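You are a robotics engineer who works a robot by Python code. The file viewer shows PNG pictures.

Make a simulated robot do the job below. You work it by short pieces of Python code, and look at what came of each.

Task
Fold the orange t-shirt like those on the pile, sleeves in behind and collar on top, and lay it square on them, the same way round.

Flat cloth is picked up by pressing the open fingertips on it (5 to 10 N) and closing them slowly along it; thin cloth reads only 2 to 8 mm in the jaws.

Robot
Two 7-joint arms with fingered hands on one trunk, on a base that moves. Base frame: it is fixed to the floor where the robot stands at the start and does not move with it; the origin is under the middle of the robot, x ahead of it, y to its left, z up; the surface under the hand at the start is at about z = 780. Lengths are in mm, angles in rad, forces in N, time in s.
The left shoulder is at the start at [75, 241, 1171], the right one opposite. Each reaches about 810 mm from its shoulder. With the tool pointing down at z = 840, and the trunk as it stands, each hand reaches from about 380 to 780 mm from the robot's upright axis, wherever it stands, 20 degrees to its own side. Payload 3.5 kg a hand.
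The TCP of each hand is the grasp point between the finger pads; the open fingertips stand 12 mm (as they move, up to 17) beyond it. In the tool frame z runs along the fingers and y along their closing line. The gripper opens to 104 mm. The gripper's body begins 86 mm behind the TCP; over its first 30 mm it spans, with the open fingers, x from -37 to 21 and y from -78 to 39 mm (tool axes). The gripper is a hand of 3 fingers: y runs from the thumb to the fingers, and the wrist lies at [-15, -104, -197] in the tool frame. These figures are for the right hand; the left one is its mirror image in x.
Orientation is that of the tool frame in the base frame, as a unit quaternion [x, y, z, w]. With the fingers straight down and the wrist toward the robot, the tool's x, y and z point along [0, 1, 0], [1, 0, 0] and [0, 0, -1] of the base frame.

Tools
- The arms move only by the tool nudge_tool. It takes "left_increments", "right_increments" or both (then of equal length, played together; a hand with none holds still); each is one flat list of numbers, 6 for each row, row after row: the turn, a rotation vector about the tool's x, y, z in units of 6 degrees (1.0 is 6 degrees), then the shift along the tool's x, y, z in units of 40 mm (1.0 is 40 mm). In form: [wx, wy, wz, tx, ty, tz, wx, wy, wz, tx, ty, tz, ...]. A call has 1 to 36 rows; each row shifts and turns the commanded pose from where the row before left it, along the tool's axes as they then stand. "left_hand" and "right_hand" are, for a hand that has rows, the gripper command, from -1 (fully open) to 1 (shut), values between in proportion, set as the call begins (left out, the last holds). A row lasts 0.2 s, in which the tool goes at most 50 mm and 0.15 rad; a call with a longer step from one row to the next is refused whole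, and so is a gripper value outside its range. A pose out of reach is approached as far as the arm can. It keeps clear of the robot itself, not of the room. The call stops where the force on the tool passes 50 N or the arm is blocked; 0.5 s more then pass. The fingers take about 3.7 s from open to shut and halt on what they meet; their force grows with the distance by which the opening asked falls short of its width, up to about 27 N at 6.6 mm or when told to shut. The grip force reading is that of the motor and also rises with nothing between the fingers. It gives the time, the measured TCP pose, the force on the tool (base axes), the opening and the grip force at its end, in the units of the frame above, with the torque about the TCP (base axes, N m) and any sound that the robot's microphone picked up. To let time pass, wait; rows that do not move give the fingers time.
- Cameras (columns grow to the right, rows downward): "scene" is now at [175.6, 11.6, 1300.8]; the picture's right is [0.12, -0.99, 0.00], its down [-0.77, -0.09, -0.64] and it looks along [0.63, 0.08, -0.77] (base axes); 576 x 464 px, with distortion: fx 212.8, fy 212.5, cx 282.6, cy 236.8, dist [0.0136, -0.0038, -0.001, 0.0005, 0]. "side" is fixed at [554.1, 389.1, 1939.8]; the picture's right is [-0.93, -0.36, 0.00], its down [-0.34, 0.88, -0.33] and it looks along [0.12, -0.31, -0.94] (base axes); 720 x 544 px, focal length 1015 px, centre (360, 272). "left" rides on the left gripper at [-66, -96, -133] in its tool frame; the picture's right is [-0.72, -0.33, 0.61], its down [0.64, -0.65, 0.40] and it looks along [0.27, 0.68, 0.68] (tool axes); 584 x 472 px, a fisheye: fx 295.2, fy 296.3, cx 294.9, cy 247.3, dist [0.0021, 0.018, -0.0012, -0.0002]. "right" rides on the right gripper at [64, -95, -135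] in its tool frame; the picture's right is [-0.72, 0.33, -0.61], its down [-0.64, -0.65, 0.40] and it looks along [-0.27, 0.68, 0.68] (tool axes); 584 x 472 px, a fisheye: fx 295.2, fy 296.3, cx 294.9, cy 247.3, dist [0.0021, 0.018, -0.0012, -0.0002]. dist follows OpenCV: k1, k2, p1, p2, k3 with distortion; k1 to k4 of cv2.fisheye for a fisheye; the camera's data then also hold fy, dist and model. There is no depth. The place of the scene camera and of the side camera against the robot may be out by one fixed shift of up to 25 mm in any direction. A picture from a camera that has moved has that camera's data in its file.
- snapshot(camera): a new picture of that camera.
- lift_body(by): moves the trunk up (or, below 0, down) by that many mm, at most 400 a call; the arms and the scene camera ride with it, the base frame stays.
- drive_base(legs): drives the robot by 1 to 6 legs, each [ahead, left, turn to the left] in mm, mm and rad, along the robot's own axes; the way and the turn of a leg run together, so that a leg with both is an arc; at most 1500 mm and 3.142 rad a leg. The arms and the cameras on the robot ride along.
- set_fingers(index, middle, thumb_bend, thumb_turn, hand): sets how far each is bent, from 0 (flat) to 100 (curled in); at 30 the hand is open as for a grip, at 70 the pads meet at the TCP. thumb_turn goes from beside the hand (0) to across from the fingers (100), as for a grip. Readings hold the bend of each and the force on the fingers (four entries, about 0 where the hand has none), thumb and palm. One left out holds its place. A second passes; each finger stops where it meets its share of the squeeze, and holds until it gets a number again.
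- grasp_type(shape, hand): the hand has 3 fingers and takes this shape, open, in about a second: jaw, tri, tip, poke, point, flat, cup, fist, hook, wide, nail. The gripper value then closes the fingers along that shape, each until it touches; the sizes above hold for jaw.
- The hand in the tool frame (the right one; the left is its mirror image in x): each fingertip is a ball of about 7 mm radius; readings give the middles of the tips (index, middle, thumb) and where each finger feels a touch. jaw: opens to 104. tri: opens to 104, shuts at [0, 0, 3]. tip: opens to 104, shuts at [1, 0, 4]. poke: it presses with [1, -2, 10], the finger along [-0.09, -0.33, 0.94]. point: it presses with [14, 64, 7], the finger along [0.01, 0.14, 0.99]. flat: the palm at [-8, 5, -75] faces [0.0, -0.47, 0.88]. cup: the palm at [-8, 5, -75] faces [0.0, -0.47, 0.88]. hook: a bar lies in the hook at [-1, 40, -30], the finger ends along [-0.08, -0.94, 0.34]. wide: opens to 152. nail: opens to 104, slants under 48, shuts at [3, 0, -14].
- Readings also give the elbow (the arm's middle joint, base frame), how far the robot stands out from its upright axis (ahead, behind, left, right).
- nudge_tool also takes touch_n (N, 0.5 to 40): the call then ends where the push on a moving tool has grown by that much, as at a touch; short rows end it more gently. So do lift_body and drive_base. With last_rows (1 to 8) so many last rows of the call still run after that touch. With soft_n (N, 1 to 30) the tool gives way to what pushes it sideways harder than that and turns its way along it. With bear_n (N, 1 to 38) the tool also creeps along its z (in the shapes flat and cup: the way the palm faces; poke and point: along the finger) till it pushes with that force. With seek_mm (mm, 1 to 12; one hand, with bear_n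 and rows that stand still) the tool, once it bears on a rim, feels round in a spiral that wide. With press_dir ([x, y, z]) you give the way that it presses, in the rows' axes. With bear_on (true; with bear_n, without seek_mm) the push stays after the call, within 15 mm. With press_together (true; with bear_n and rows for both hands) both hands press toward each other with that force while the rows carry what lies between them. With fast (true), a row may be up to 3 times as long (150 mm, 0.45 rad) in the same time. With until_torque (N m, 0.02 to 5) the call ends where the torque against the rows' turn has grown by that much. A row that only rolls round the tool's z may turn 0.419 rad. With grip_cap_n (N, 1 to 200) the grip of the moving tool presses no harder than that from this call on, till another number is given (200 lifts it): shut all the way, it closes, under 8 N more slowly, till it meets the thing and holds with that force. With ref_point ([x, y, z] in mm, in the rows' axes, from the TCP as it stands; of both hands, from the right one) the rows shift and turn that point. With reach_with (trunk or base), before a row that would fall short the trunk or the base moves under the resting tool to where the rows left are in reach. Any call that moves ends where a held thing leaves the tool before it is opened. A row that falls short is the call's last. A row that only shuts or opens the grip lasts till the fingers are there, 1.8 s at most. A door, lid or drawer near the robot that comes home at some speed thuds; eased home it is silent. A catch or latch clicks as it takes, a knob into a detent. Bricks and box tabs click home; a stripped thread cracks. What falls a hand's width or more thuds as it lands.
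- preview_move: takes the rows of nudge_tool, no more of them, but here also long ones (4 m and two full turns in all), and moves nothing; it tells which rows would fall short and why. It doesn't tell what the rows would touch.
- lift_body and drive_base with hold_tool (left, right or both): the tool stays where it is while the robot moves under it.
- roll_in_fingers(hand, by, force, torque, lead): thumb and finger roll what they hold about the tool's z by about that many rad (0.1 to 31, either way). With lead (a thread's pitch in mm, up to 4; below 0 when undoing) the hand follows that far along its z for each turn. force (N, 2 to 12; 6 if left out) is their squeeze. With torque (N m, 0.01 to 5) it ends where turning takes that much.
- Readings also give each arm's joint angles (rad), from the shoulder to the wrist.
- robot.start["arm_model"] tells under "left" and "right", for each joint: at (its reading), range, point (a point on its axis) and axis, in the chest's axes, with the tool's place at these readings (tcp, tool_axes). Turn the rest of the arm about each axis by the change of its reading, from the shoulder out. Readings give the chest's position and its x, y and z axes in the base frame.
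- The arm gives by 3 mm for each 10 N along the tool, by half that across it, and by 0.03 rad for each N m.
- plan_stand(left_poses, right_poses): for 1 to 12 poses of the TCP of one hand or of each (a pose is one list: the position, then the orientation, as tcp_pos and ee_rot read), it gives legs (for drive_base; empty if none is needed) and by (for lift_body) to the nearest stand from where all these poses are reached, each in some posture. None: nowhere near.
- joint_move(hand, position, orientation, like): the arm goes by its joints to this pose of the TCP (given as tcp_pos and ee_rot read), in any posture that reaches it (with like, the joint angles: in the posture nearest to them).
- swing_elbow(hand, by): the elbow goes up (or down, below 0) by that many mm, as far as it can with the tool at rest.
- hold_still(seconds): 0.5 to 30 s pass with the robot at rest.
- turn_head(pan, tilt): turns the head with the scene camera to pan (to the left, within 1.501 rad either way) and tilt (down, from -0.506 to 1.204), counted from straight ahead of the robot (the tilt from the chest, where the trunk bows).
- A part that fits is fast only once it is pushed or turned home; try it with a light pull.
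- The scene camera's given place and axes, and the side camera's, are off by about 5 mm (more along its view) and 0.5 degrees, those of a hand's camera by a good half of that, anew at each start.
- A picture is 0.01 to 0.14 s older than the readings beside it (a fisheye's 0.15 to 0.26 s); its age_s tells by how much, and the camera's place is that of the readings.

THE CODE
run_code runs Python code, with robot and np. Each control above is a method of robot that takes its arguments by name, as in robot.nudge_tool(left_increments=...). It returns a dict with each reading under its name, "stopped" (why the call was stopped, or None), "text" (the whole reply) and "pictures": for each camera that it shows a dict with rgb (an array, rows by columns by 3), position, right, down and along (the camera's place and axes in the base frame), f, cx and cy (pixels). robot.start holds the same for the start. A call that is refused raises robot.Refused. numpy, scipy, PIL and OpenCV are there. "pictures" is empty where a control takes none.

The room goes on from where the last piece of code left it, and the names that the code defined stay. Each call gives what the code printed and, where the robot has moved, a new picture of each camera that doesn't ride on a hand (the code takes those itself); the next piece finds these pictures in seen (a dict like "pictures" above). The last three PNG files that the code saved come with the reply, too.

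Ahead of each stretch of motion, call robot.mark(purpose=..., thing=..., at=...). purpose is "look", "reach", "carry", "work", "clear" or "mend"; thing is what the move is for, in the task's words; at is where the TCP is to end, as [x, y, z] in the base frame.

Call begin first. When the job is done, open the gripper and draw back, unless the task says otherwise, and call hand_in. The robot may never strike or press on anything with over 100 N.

Request:
begin()

```text
The code runs in /workdir/runs/start0.
clock: 0.0
left_tcp_pos: [439.1, 216.4, 982.2]
left_ee_rot: [0.707, 0.707, 0.001, 0.001]
left_wrist_force: [0.0, 0.0, 0.0]
left_moment: [0.0, 0.0, 0.0]
left_width: 103.7
left_finger_force: 0.1
left_shape: jaw
left_bend: [30.0, 30.0, 30.0, 97.0]
left_finger forces: [0.0, 0.0, 0.1, 0.0, 0.1, 0.0]
left_fingertips: [[-5.4, 57.8, 3.1], [10.9, 59.1, 4.0], [-0.4, -59.6, 1.8]]
left_joint angles: [0.92, 0.82, -0.604, 2.421, 0.77, -1.874, 1.005]
left_elbow: [243.0, 450.0, 1031.0]
right_tcp_pos: [454.7, -144.7, 922.9]
right_ee_rot: [0.707, 0.707, 0.001, 0.001]
right_wrist_force: [0.0, 0.0, 0.0]
right_moment: [0.0, 0.0, 0.0]
right_width: 103.7
right_finger_force: 0.0
right_shape: jaw
right_bend: [30.0, 30.0, 30.0, 97.0]
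right_finger forces: [0.0, 0.0, 0.0, 0.1, 0.0, 0.0]
right_fingertips: [[5.7, 58.1, 2.5], [-11.4, 58.8, 4.0], [0.2, -58.9, 1.5]]
right_joint angles: [1.145, 0.731, -1.134, 2.297, 0.614, -1.717, 1.281]
right_elbow: [284.0, -422.0, 1048.0]
trunk travel left (down, up): [-268.0, 486.0]
robot x, y, heading: [0.7, 2.1, 0.007]
stands out: [530.0, 240.0, 520.0, 490.0]
chest position: [55.6, 0.0, 1174.1]
chest axes: [[0.988, 0.0, -0.1543], [0.0, 1.0, 0.0], [0.1543, 0.0, 0.988]]
head pan, tilt: [0.124, 0.881]
at 0 s; pictures: scene, side
```

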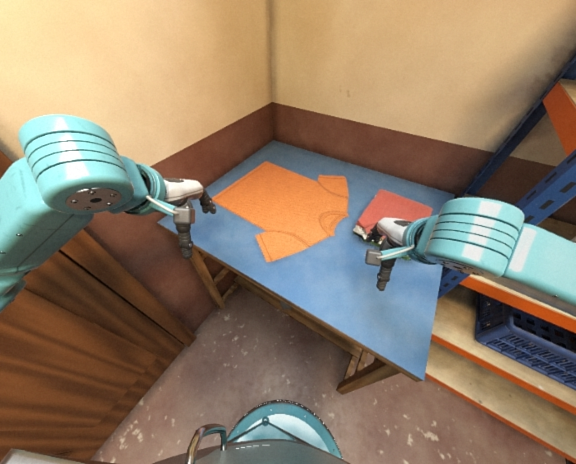

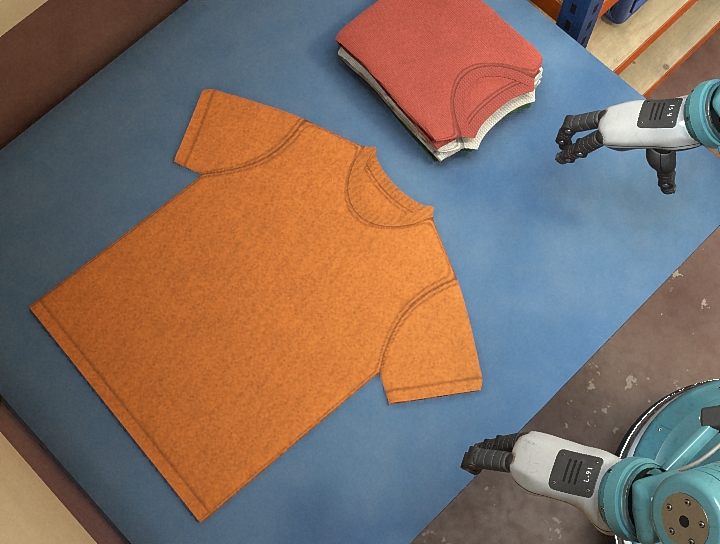

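```python
import numpy as np, cv2
from PIL import Image
print(robot.start.keys())
P=robot.start['pictures']
for k,v in P.items():
    print(k,{a:(b if a!='rgb' else b.shape) for a,b in v.items()})
im=P['side']['rgb']
Image.fromarray(im).resize((1440,1088),Image.LANCZOS).save('side0.png')
Image.fromarray(im[0:200,300:580]).resize((1400,1000),Image.LANCZOS).save('side0_pile.png')
Image.fromarray(P['scene']['rgb'][120:400,140:470]).resize((1320,1120),Image.LANCZOS).save('scene0.png')
print(robot.start['arm_model'])
```

```text
dict_keys(['stopped', 'text', 'clock', 'left_tcp_pos', 'left_ee_rot', 'left_wrist_force', 'left_moment', 'left_width', 'left_finger_force', 'left_shape', 'left_bend', 'left_finger forces', 'left_fingertips', 'left_joint angles', 'left_elbow', 'right_tcp_pos', 'right_ee_rot', 'right_wrist_force', 'right_moment', 'right_width', 'right_finger_force', 'right_shape', 'right_bend', 'right_finger forces', 'right_fingertips', 'right_joint angles', 'right_elbow', 'trunk travel left (down, up)', 'robot x, y, heading', 'stands out', 'chest position', 'chest axes', 'head pan, tilt', 'pictures', 'arm_model'])
scene {'position': array([ 175.6,   11.6, 1300.8]), 'right': array([ 0.1228, -0.9924,  0.    ]), 'down': array([-0.7658, -0.0948, -0.6361]), 'along': array([ 0.6313,  0.0781, -0.7716]), 'f': 212.8, 'cx': 282.6, 'cy': 236.8, 'fy': 212.5, 'dist': array([ 0.0136, -0.0038, -0.001 ,  0.0005,  0.    ]), 'model': 'radial', 'age_s': 0.029, 'rgb': (464, 576, 3)}
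right {'position': array([ 359.7,  -80.3, 1058.2]), 'right': array([ 0.3247, -0.7192,  0.6143]), 'down': array([-0.6525, -0.6404, -0.405 ]), 'along': array([ 0.6847, -0.2693, -0.6773]), 'f': 295.2, 'cx': 294.9, 'cy': 247.3, 'fy': 296.3, 'dist': array([ 0.0021,  0.018 , -0.0012, -0.0002]), 'model': 'fisheye', 'age_s': 0.235, 'rgb': (472, 584, 3)}
left {'position': array([ 342.5,  150.7, 1115.3]), 'right': array([-0.3254, -0.7196, -0.6135]), 'down': array([-0.6517,  0.6407, -0.4059]), 'along': array([ 0.6852,  0.2677, -0.6774]), 'f': 295.2, 'cx': 294.9, 'cy': 247.3, 'fy': 296.3, 'dist': array([ 0.0021,  0.018 , -0.0012, -0.0002]), 'model': 'fisheye', 'age_s': 0.22, 'rgb': (472, 584, 3)}
side {'position': array([ 554.1,  389.1, 1939.8]), 'right': array([-0.9335, -0.3586,  0.    ]), 'down': array([-0.3379,  0.8796, -0.3347]), 'along': array([ 0.12  , -0.3125, -0.9423]), 'f': 1015.1, 'cx': 360.0, 'cy': 272.0, 'age_s': 0.029, 'rgb': (544, 720, 3)}
{'left': {'at': [0.91996, 0.82083, -0.60458, 2.4199, 0.77039, -1.87536, 1.00461], 'range': [[-1.15192, 2.96706], [-0.40143, 2.56563], [-2.56563, 2.56563], [0.03491, 2.51327], [-2.86234, 2.86234], [-2.00713, 2.00713], [-3.00197, 3.00197]], 'point': [[20.0, 173.5, 0.0], [20.0, 240.5, 0.0], [69.1, 306.7, -37.4], [207.4, 450.1, -113.0], [248.1, 383.9, -60.8], [274.7, 231.4, 48.2], [314.3, 231.4, 10.0]], 'axis': [[0.0, -1.0, 0.0], [0.6058, 0.0, 0.7956], [-0.5423, -0.7317, 0.4129], [0.1345, -0.5608, -0.817], [-0.1408, 0.8053, -0.5759], [-0.5866, -0.5365, -0.6068], [-0.7187, -0.0007, 0.6953]], 'slides': [False, False, False, False, False, False, False], 'tcp': [408.6, 216.5, -130.4], 'tool_axes': [[-0.0006, 1.0, 0.0004], [0.9878, 0.0005, 0.1555], [0.1555, 0.0005, -0.9878]]}, 'right': {'at': [1.14476, 0.73094, -1.13446, 2.29755, 0.61488, -1.71688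, 1.2809], 'range': [[-1.15192, 2.96706], [-0.40143, 2.56563], [-2.56563, 2.56563], [0.03491, 2.51327], [-2.86234, 2.86234], [-2.00713, 2.00713], [-3.00197, 3.00197]], 'point': [[20.0, -173.5, 0.0], [20.0, -240.5, 0.0], [81.3, -300.9, -27.8], [245.3, -422.5, -88.9], [281.9, -339.5, -65.8], [299.3, -160.0, -8.0], [338.8, -160.0, -46.3]], 'axis': [[0.0, -1.0, 0.0], [-0.4133, 0.0, -0.9106], [0.678, -0.6675, -0.3077], [0.1177, -0.3146, 0.9419], [0.0917, 0.9479, 0.3052], [0.6666, -0.2861, 0.6884], [0.7186, 0.0008, -0.6955]], 'slides': [False, False, False, False, False, False, False], 'tcp': [433.1, -144.7, -186.6], 'tool_axes': [[-0.0005, 1.0, 0.0007], [0.9879, 0.0003, 0.1553], [0.1553, 0.0008, -0.9879]]}}
at 0 s; pictures: side0.png, side0_pile.png, scene0.png
```

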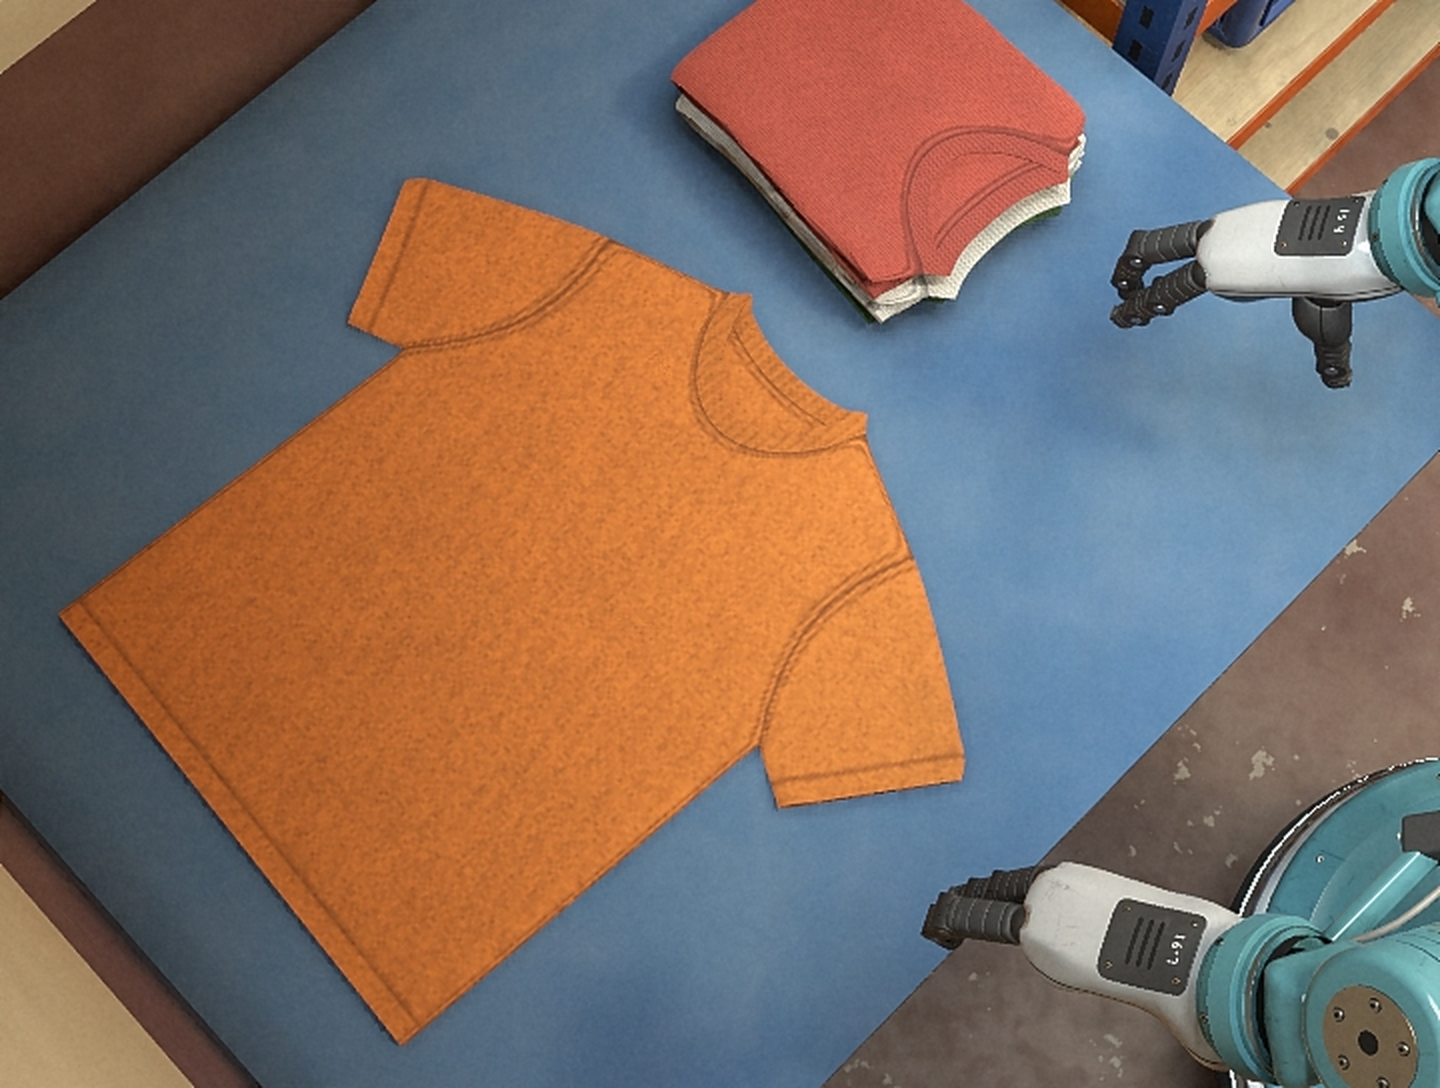

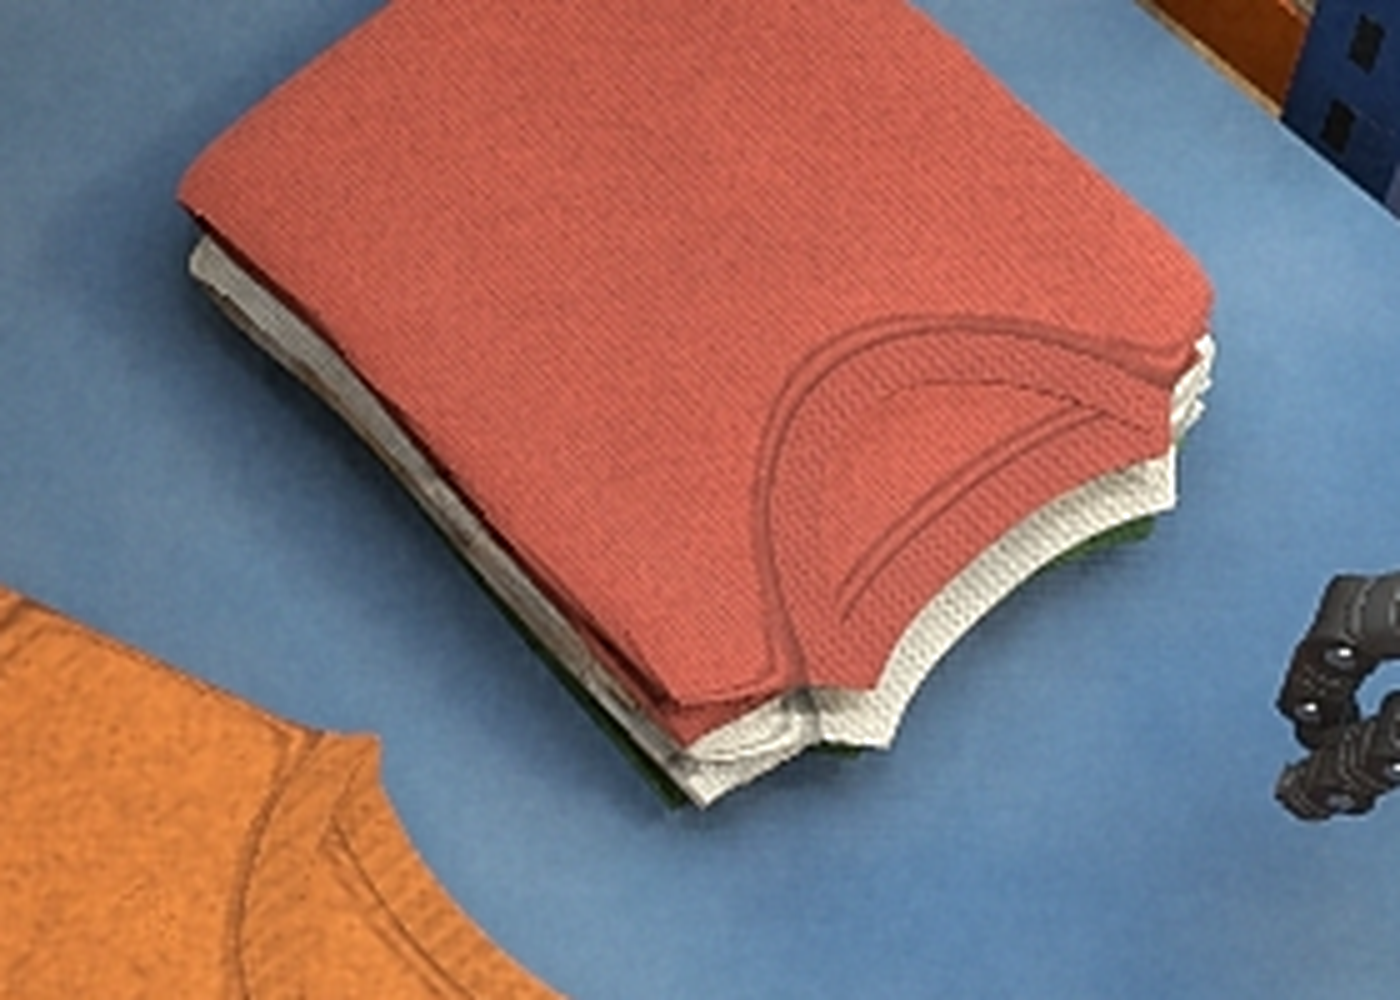

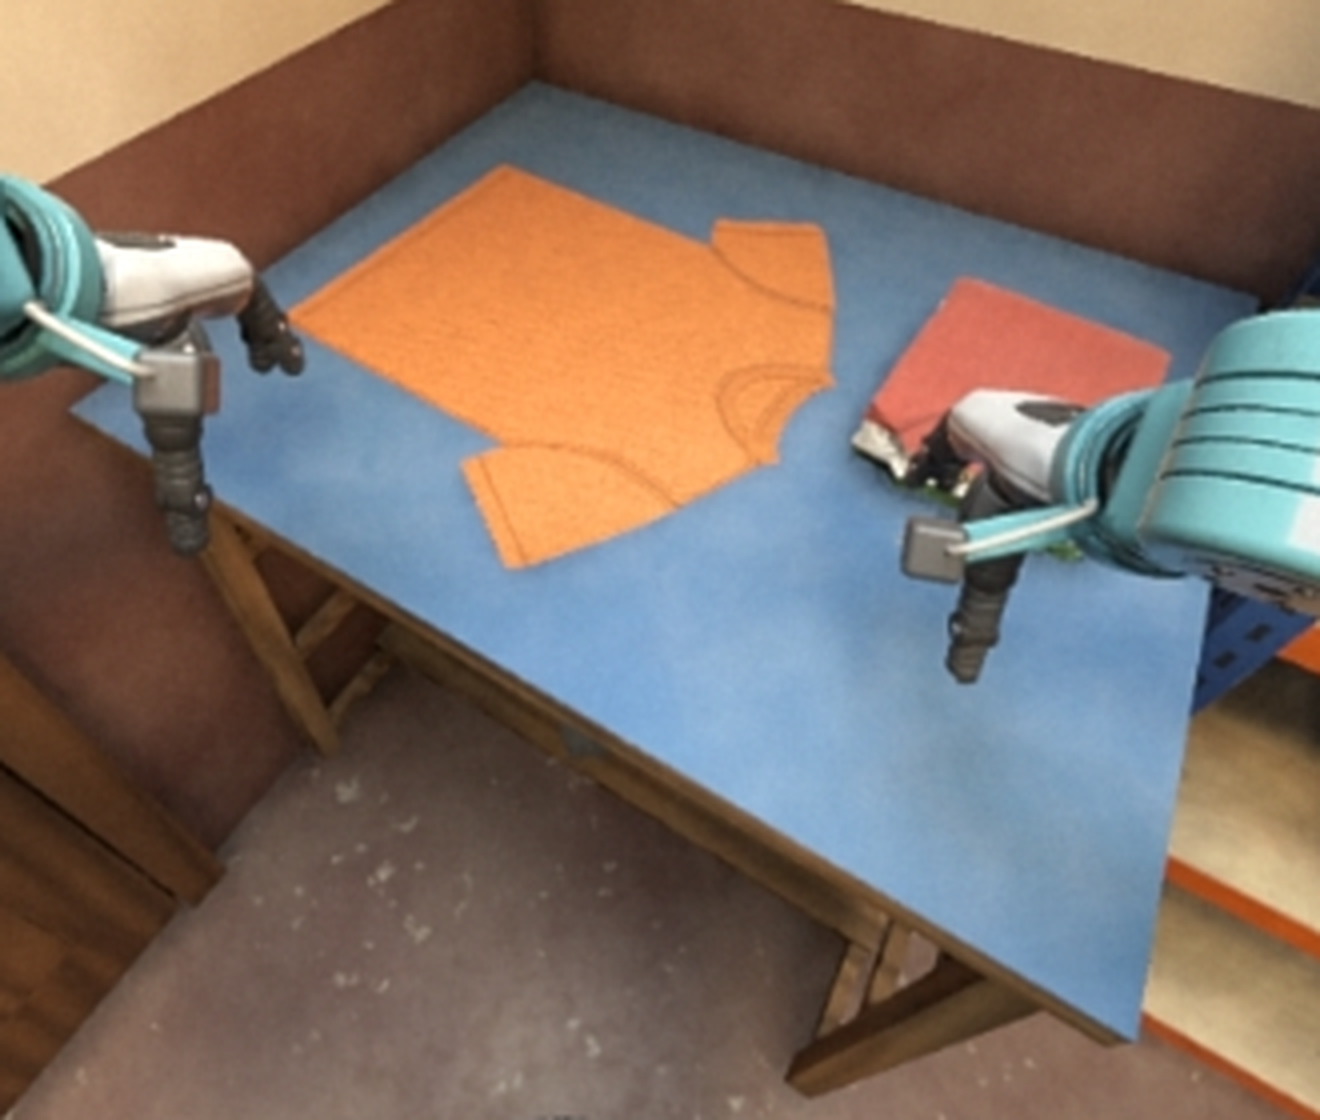

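```python
def proj(cam,X):
    X=np.atleast_2d(np.array(X,float))
    d=X-cam['position']
    x=d@cam['right'];y=d@cam['down'];z=d@cam['along']
    m=cam.get('model')
    fy=cam.get('fy',cam['f'])
    if m=='fisheye':
        r=np.hypot(x,y);th=np.arctan2(r,z);k=cam['dist']
        td=th*(1+k[0]*th**2+k[1]*th**4+k[2]*th**6+k[3]*th**8)
        s=td/np.maximum(r,1e-9)
        return np.stack([cam['f']*x*s+cam['cx'],fy*y*s+cam['cy']],1)
    a=x/z;b=y/z
    if m=='radial':
        k1,k2,p1,p2,k3=cam['dist'];r2=a*a+b*b
        g=1+k1*r2+k2*r2**2+k3*r2**3
        a,b=a*g+2*p1*a*b+p2*(r2+2*a*a), b*g+p1*(r2+2*b*b)+2*p2*a*b
    return np.stack([cam['f']*a+cam['cx'],fy*b+cam['cy']],1)
def ray(cam,uv):
    u,v=uv;fy=cam.get('fy',cam['f']);m=cam.get('model')
    K=np.array([[cam['f'],0,cam['cx']],[0,fy,cam['cy']],[0,0,1]])
    p=np.array([[[u,v]]],float)
    if m=='fisheye': a,b=cv2.fisheye.undistortPoints(p,K,np.array(cam['dist'],float))[0,0]
    elif m=='radial': a,b=cv2.undistortPoints(p,K,np.array(cam['dist'],float))[0,0]
    else: a,b=(u-cam['cx'])/cam['f'],(v-cam['cy'])/fy
    d=a*cam['right']+b*cam['down']+cam['along']
    return d/np.linalg.norm(d)
def hit(cam,uv,z=780):
    d=ray(cam,uv);t=(z-cam['position'][2])/d[2]
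    return cam['position']+t*d
def tri(obs):
    A=np.zeros((3,3));b=np.zeros(3)
    for cam,uv in obs:
        d=ray(cam,uv);M=np.eye(3)-np.outer(d,d);A+=M;b+=M@cam['position']
    X=np.linalg.solve(A,b)
    return X,[np.linalg.norm(np.cross(X-c['position'],ray(c,uv))) for c,uv in obs]
def top(cam,z=780,xr=(150,1150),yr=(-500,700),s=1.0,grid=100):
    xs=np.arange(xr[1],xr[0],-1/s);ys=np.arange(yr[1],yr[0],-1/s)
    Xg,Yg=np.meshgrid(xs,ys,indexing='ij')
    uv=proj(cam,np.stack([Xg.ravel(),Yg.ravel(),np.full(Xg.size,z)],1)).reshape(*Xg.shape,2).astype(np.float32)
    o=cv2.remap(np.ascontiguousarray(cam['rgb']),uv[...,0],uv[...,1],cv2.INTER_CUBIC)
    if grid:
        for x in range(int(np.ceil(xr[0]/grid))*grid,xr[1]+1,grid):
            r=int((xr[1]-x)*s);cv2.line(o,(0,r),(o.shape[1],r),(255,255,255),1);cv2.putText(o,str(x),(2,r-2),0,0.45,(255,255,0),1)
        for y in range(int(np.ceil(yr[0]/grid))*grid,yr[1]+1,grid):
            c=int((yr[1]-y)*s);cv2.line(o,(c,0),(c,o.shape[0]),(255,255,255),1);cv2.putText(o,str(y),(c+2,12),0,0.45,(255,255,0),1)
    return o
Image.fromarray(top(P['side'])).save('t_side.png')
Image.fromarray(top(P['scene'])).save('t_scene.png')
Image.fromarray(np.hstack([P['left']['rgb'],P['right']['rgb']])).resize((1752,708),Image.LANCZOS).save('hands.png')
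```

```text
at 0 s; pictures: t_side.png, t_scene.png, hands.png
```

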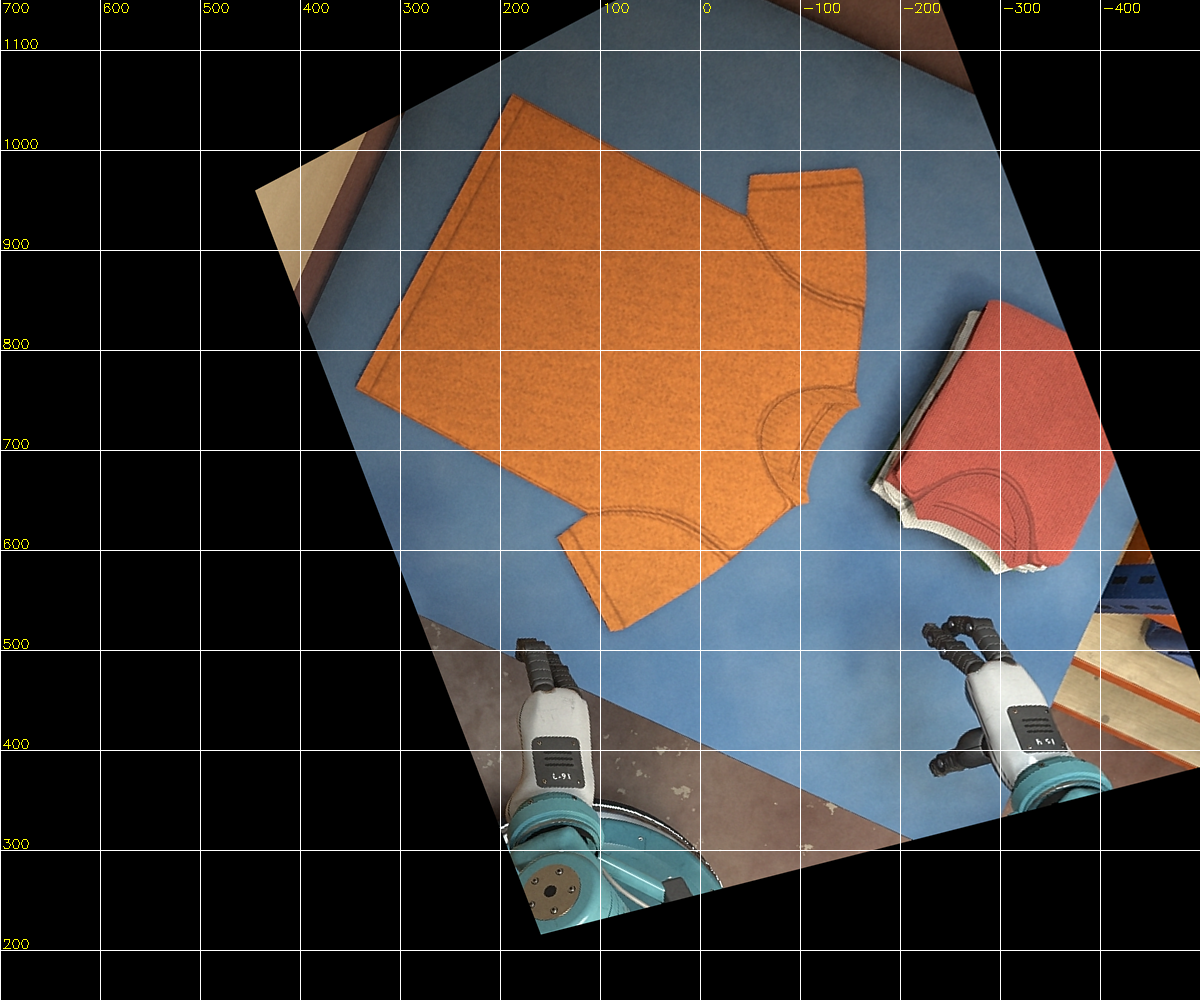

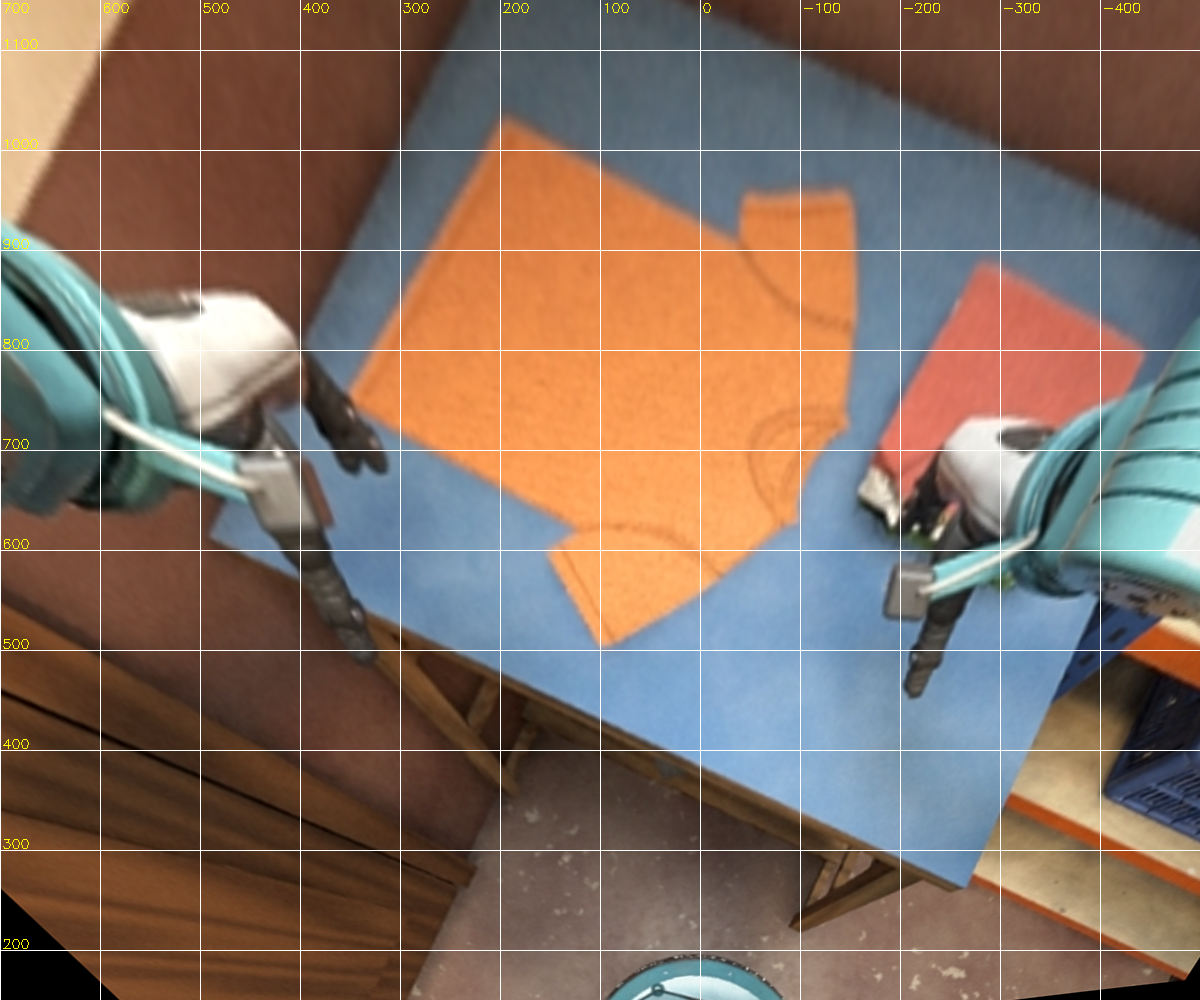

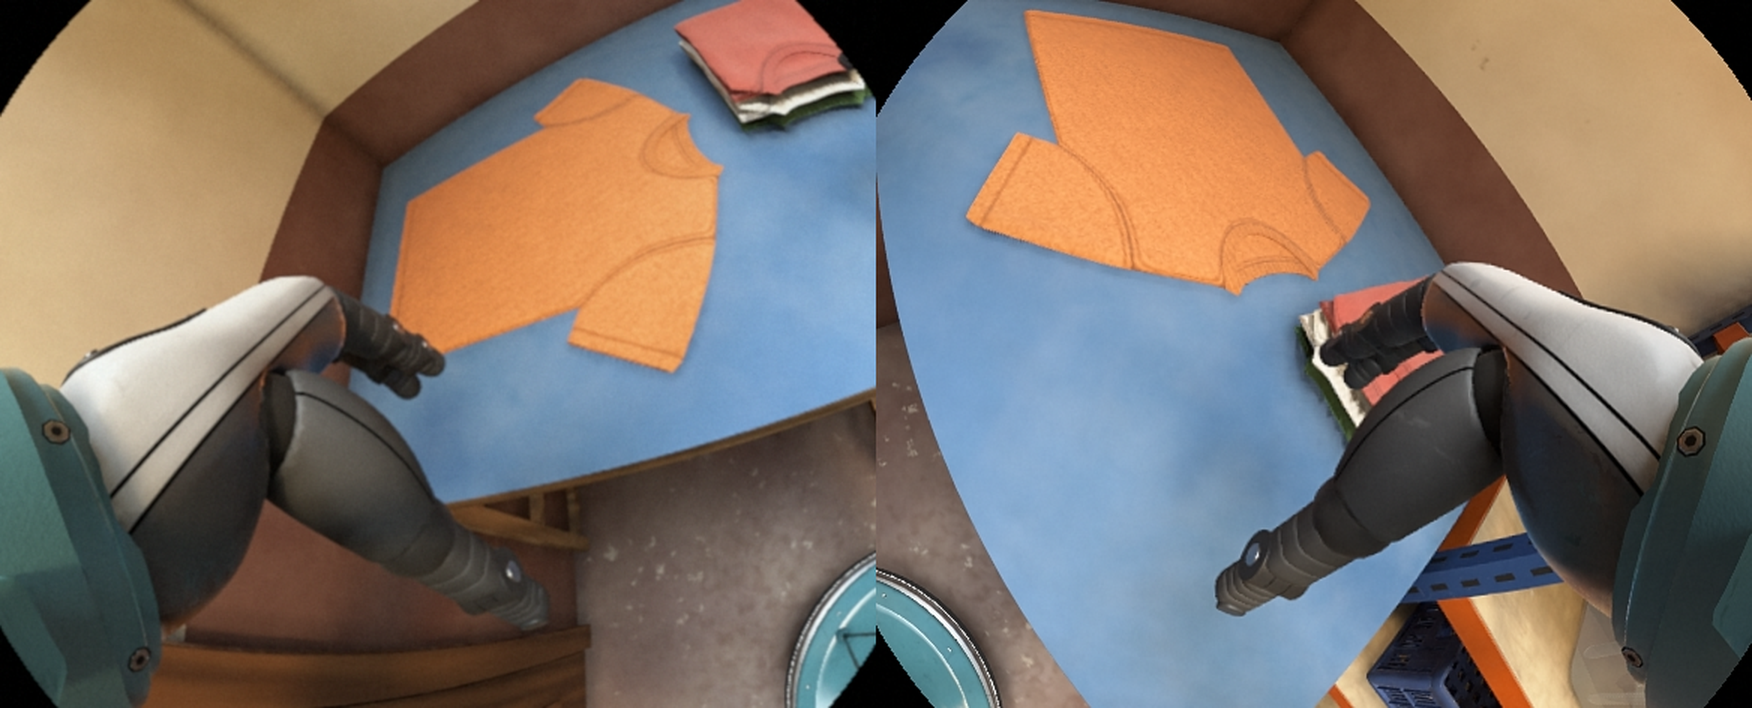

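```python
Image.fromarray(top(P['left'],xr=(400,1100),yr=(-500,450),s=1.3)).save('t_l.png')
Image.fromarray(top(P['right'],xr=(400,1100),yr=(-500,450),s=1.3)).save('t_r.png')
a=np.array(Image.fromarray(P['side']['rgb'][130:250,325:465]).resize((840,720),Image.LANCZOS))
b=np.array(Image.fromarray(P['left']['rgb'][0:120,440:584]).resize((864,720),Image.LANCZOS))
Image.fromarray(np.hstack([a,b])).save('z.png')
```

```text
at 0 s; pictures: t_l.png, t_r.png, z.png
```

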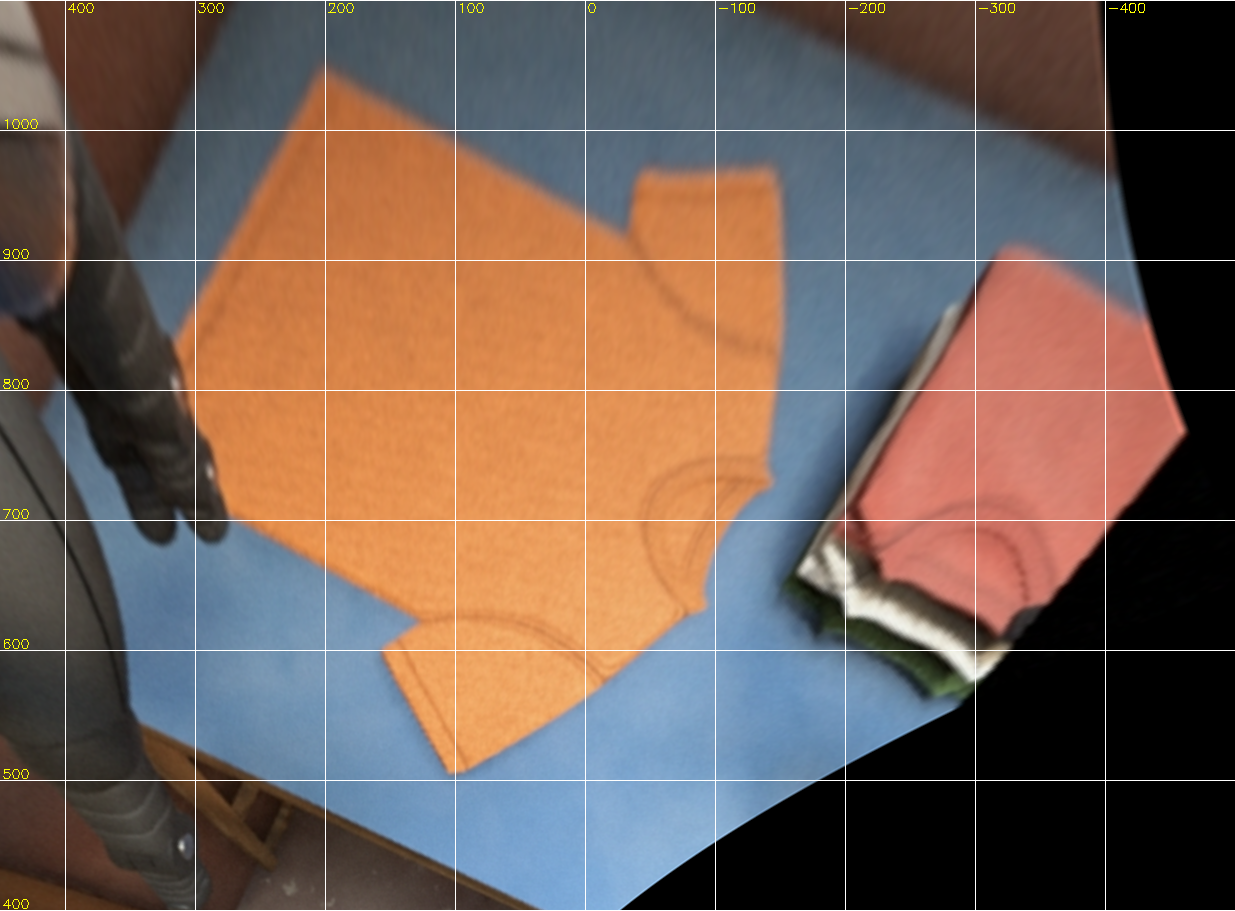

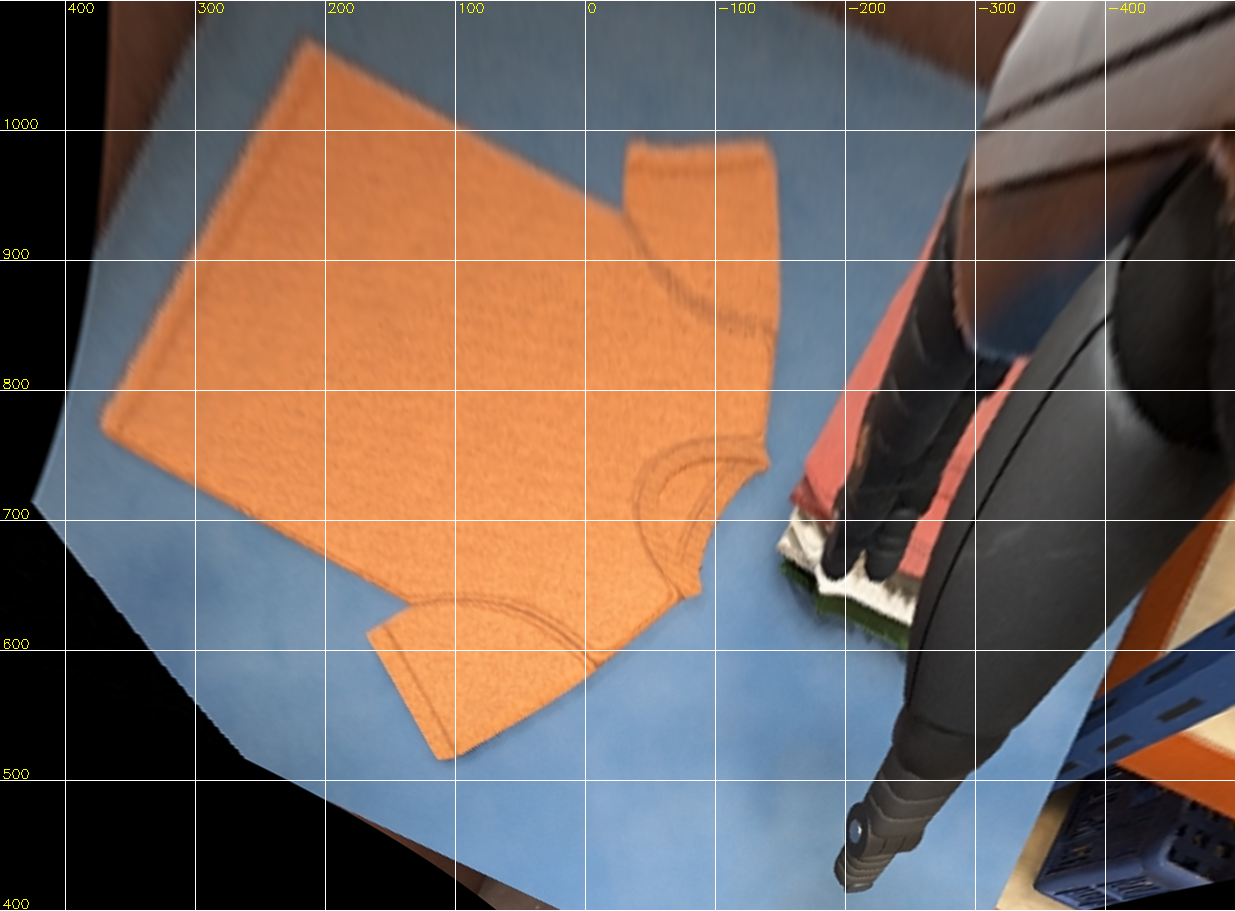

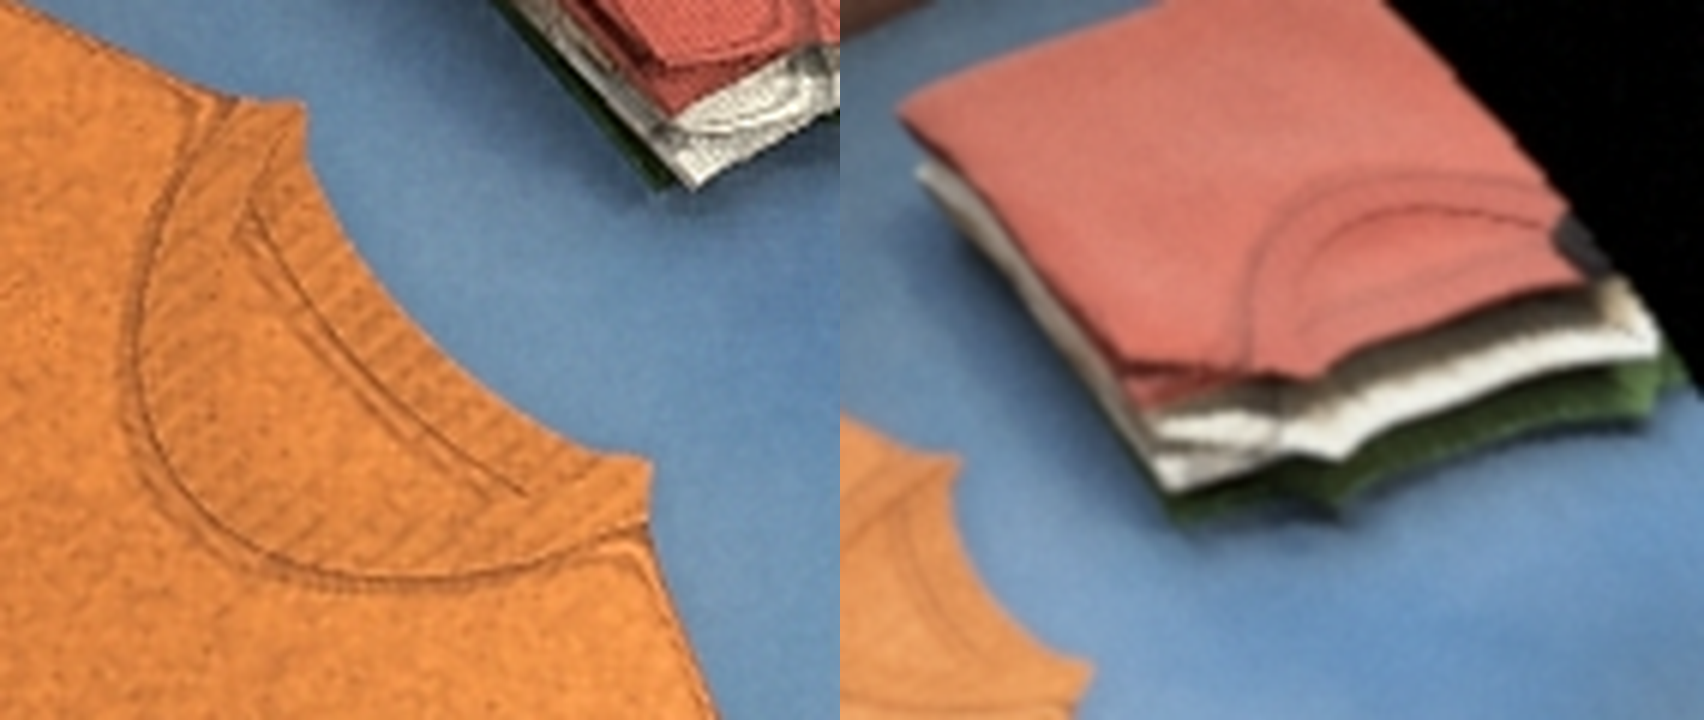

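```python
from scipy.optimize import least_squares
from scipy.spatial.transform import Rotation as Rot
def tp(cam,px,xr1,yr1,s,z=780):
    X=[xr1-px[1]/s,yr1-px[0]/s,z]; return proj(cam,X)[0]
names=['hemN','hemF','pitN','pitF','colN','colF','slN1','slN2','slF1','slF2']
obs={}
obs['side']=dict(zip(names,[tp(P['side'],p,1150,700,1) for p in [(356,387),(513,95),(587,512),(746,217),(808,502),(860,404),(556,538),(610,632),(750,175),(860,167)]]))
obs['scene']=dict(zip(names,[tp(P['scene'],p,1150,700,1) for p in [(346,398),(505,115),(574,526),(738,239),(797,522),(848,427),(547,552),(603,648),(743,193),(850,189)]]))
obs['left']={n:tp(P['left'],p,1100,450,1.3) for n,p in zip(names,[None,(324,66),(420,620),(628,237),(706,609),(773,484),(382,650),(451,774),(640,171),(775,167)]) if p}
obs['right']=dict(zip(names,[tp(P['right'],p,1100,450,1.3) for p in [(99,427),(305,37),(410,604),(622,214),(700,594),(769,465),(366,633),(439,760),(627,143),(769,141)]]))
cams=['side','scene','left','right']
def adj(cam,p):
    c=dict(cam);R=Rot.from_rotvec(p[3:6]).as_matrix()
    c['position']=cam['position']+p[:3]
    for k in('right','down','along'):c[k]=R@cam[k]
    return c
X0=np.array([hit(P['left' if n in obs['left'] else 'right'],obs['left' if n in obs['left'] else 'right'][n])[:2] for n in names])
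def res(x):
    z=x[0];pts=x[1:21].reshape(10,2);cp=x[21:].reshape(4,6);r=[]
    for i,c in enumerate(cams):
        cc=adj(P[c],cp[i])
        for j,n in enumerate(names):
            if n in obs[c]: r+=list((proj(cc,[*pts[j],z])[0]-obs[c][n])/0.7)
        r+=list(cp[i,:3]/(14 if i<2 else 2))+list(cp[i,3:]/(0.006 if i<2 else 0.0035))
    r.append((z-783)/8)
    return np.array(r)
s=least_squares(res,np.r_[783,X0.ravel(),np.zeros(24)])
x=s.x;print('z',x[0],'cost',s.cost);print(dict(zip(names,x[1:21].reshape(10,2).round(1).tolist())));CP=dict(zip(cams,x[21:].reshape(4,6)));print({k:v.round(4) for k,v in CP.items()})
# fingertip check in side and scene
def tool(r,h): return np.array(r[h+'_tcp_pos']),Rot.from_quat(r[h+'_ee_rot']).as_matrix()
ims=[]
for c in ['side','scene']:
    cc=adj(P[c],CP[c]);k=2 if c=='side' else 3
    im=cv2.resize(P[c]['rgb'],None,fx=k,fy=k,interpolation=cv2.INTER_CUBIC)
    for h in ['left','right']:
        p,R=tool(robot.start,h)
        for t in robot.start[h+'_fingertips']:
            uv=(proj(cc,p+R@np.array(t))[0]+0.5)*k-0.5
            cv2.circle(im,tuple(int(round(a)) for a in uv),3,(0,255,0),-1)
    Image.fromarray(im).save(c+'_chk.png')
```

```text
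z 785.7425472382157 cost 26.9825381983332
{'hemN': [747.8, 354.2], 'hemF': [1034.3, 199.2], 'pitN': [622.4, 127.2], 'pitF': [912.5, -30.5], 'colN': [631.0, -90.0], 'colF': [727.2, -141.3], 'slN1': [598.2, 157.3], 'slN2': [504.9, 104.2], 'slF1': [954.9, -35.2], 'slF2': [961.7, -141.5]}
{'side': array([-1.00855e+01,  3.52370e+00, -8.25550e+00,  6.20000e-03,
        2.40000e-03, -3.90000e-03]), 'scene': array([ 5.4073e+00,  7.0654e+00, -6.2840e-01, -4.2000e-03, -1.8000e-03,
        2.2000e-03]), 'left': array([ 3.1260e+00,  7.6150e-01,  1.0752e+00, -1.8000e-03,  1.9000e-03,
        5.0000e-04]), 'right': array([-3.0306e+00, -9.7770e-01, -1.0653e+00, -4.6000e-03,  6.0000e-03,
        2.1000e-03])}
at 0 s; pictures: side_chk.png, scene_chk.png
```

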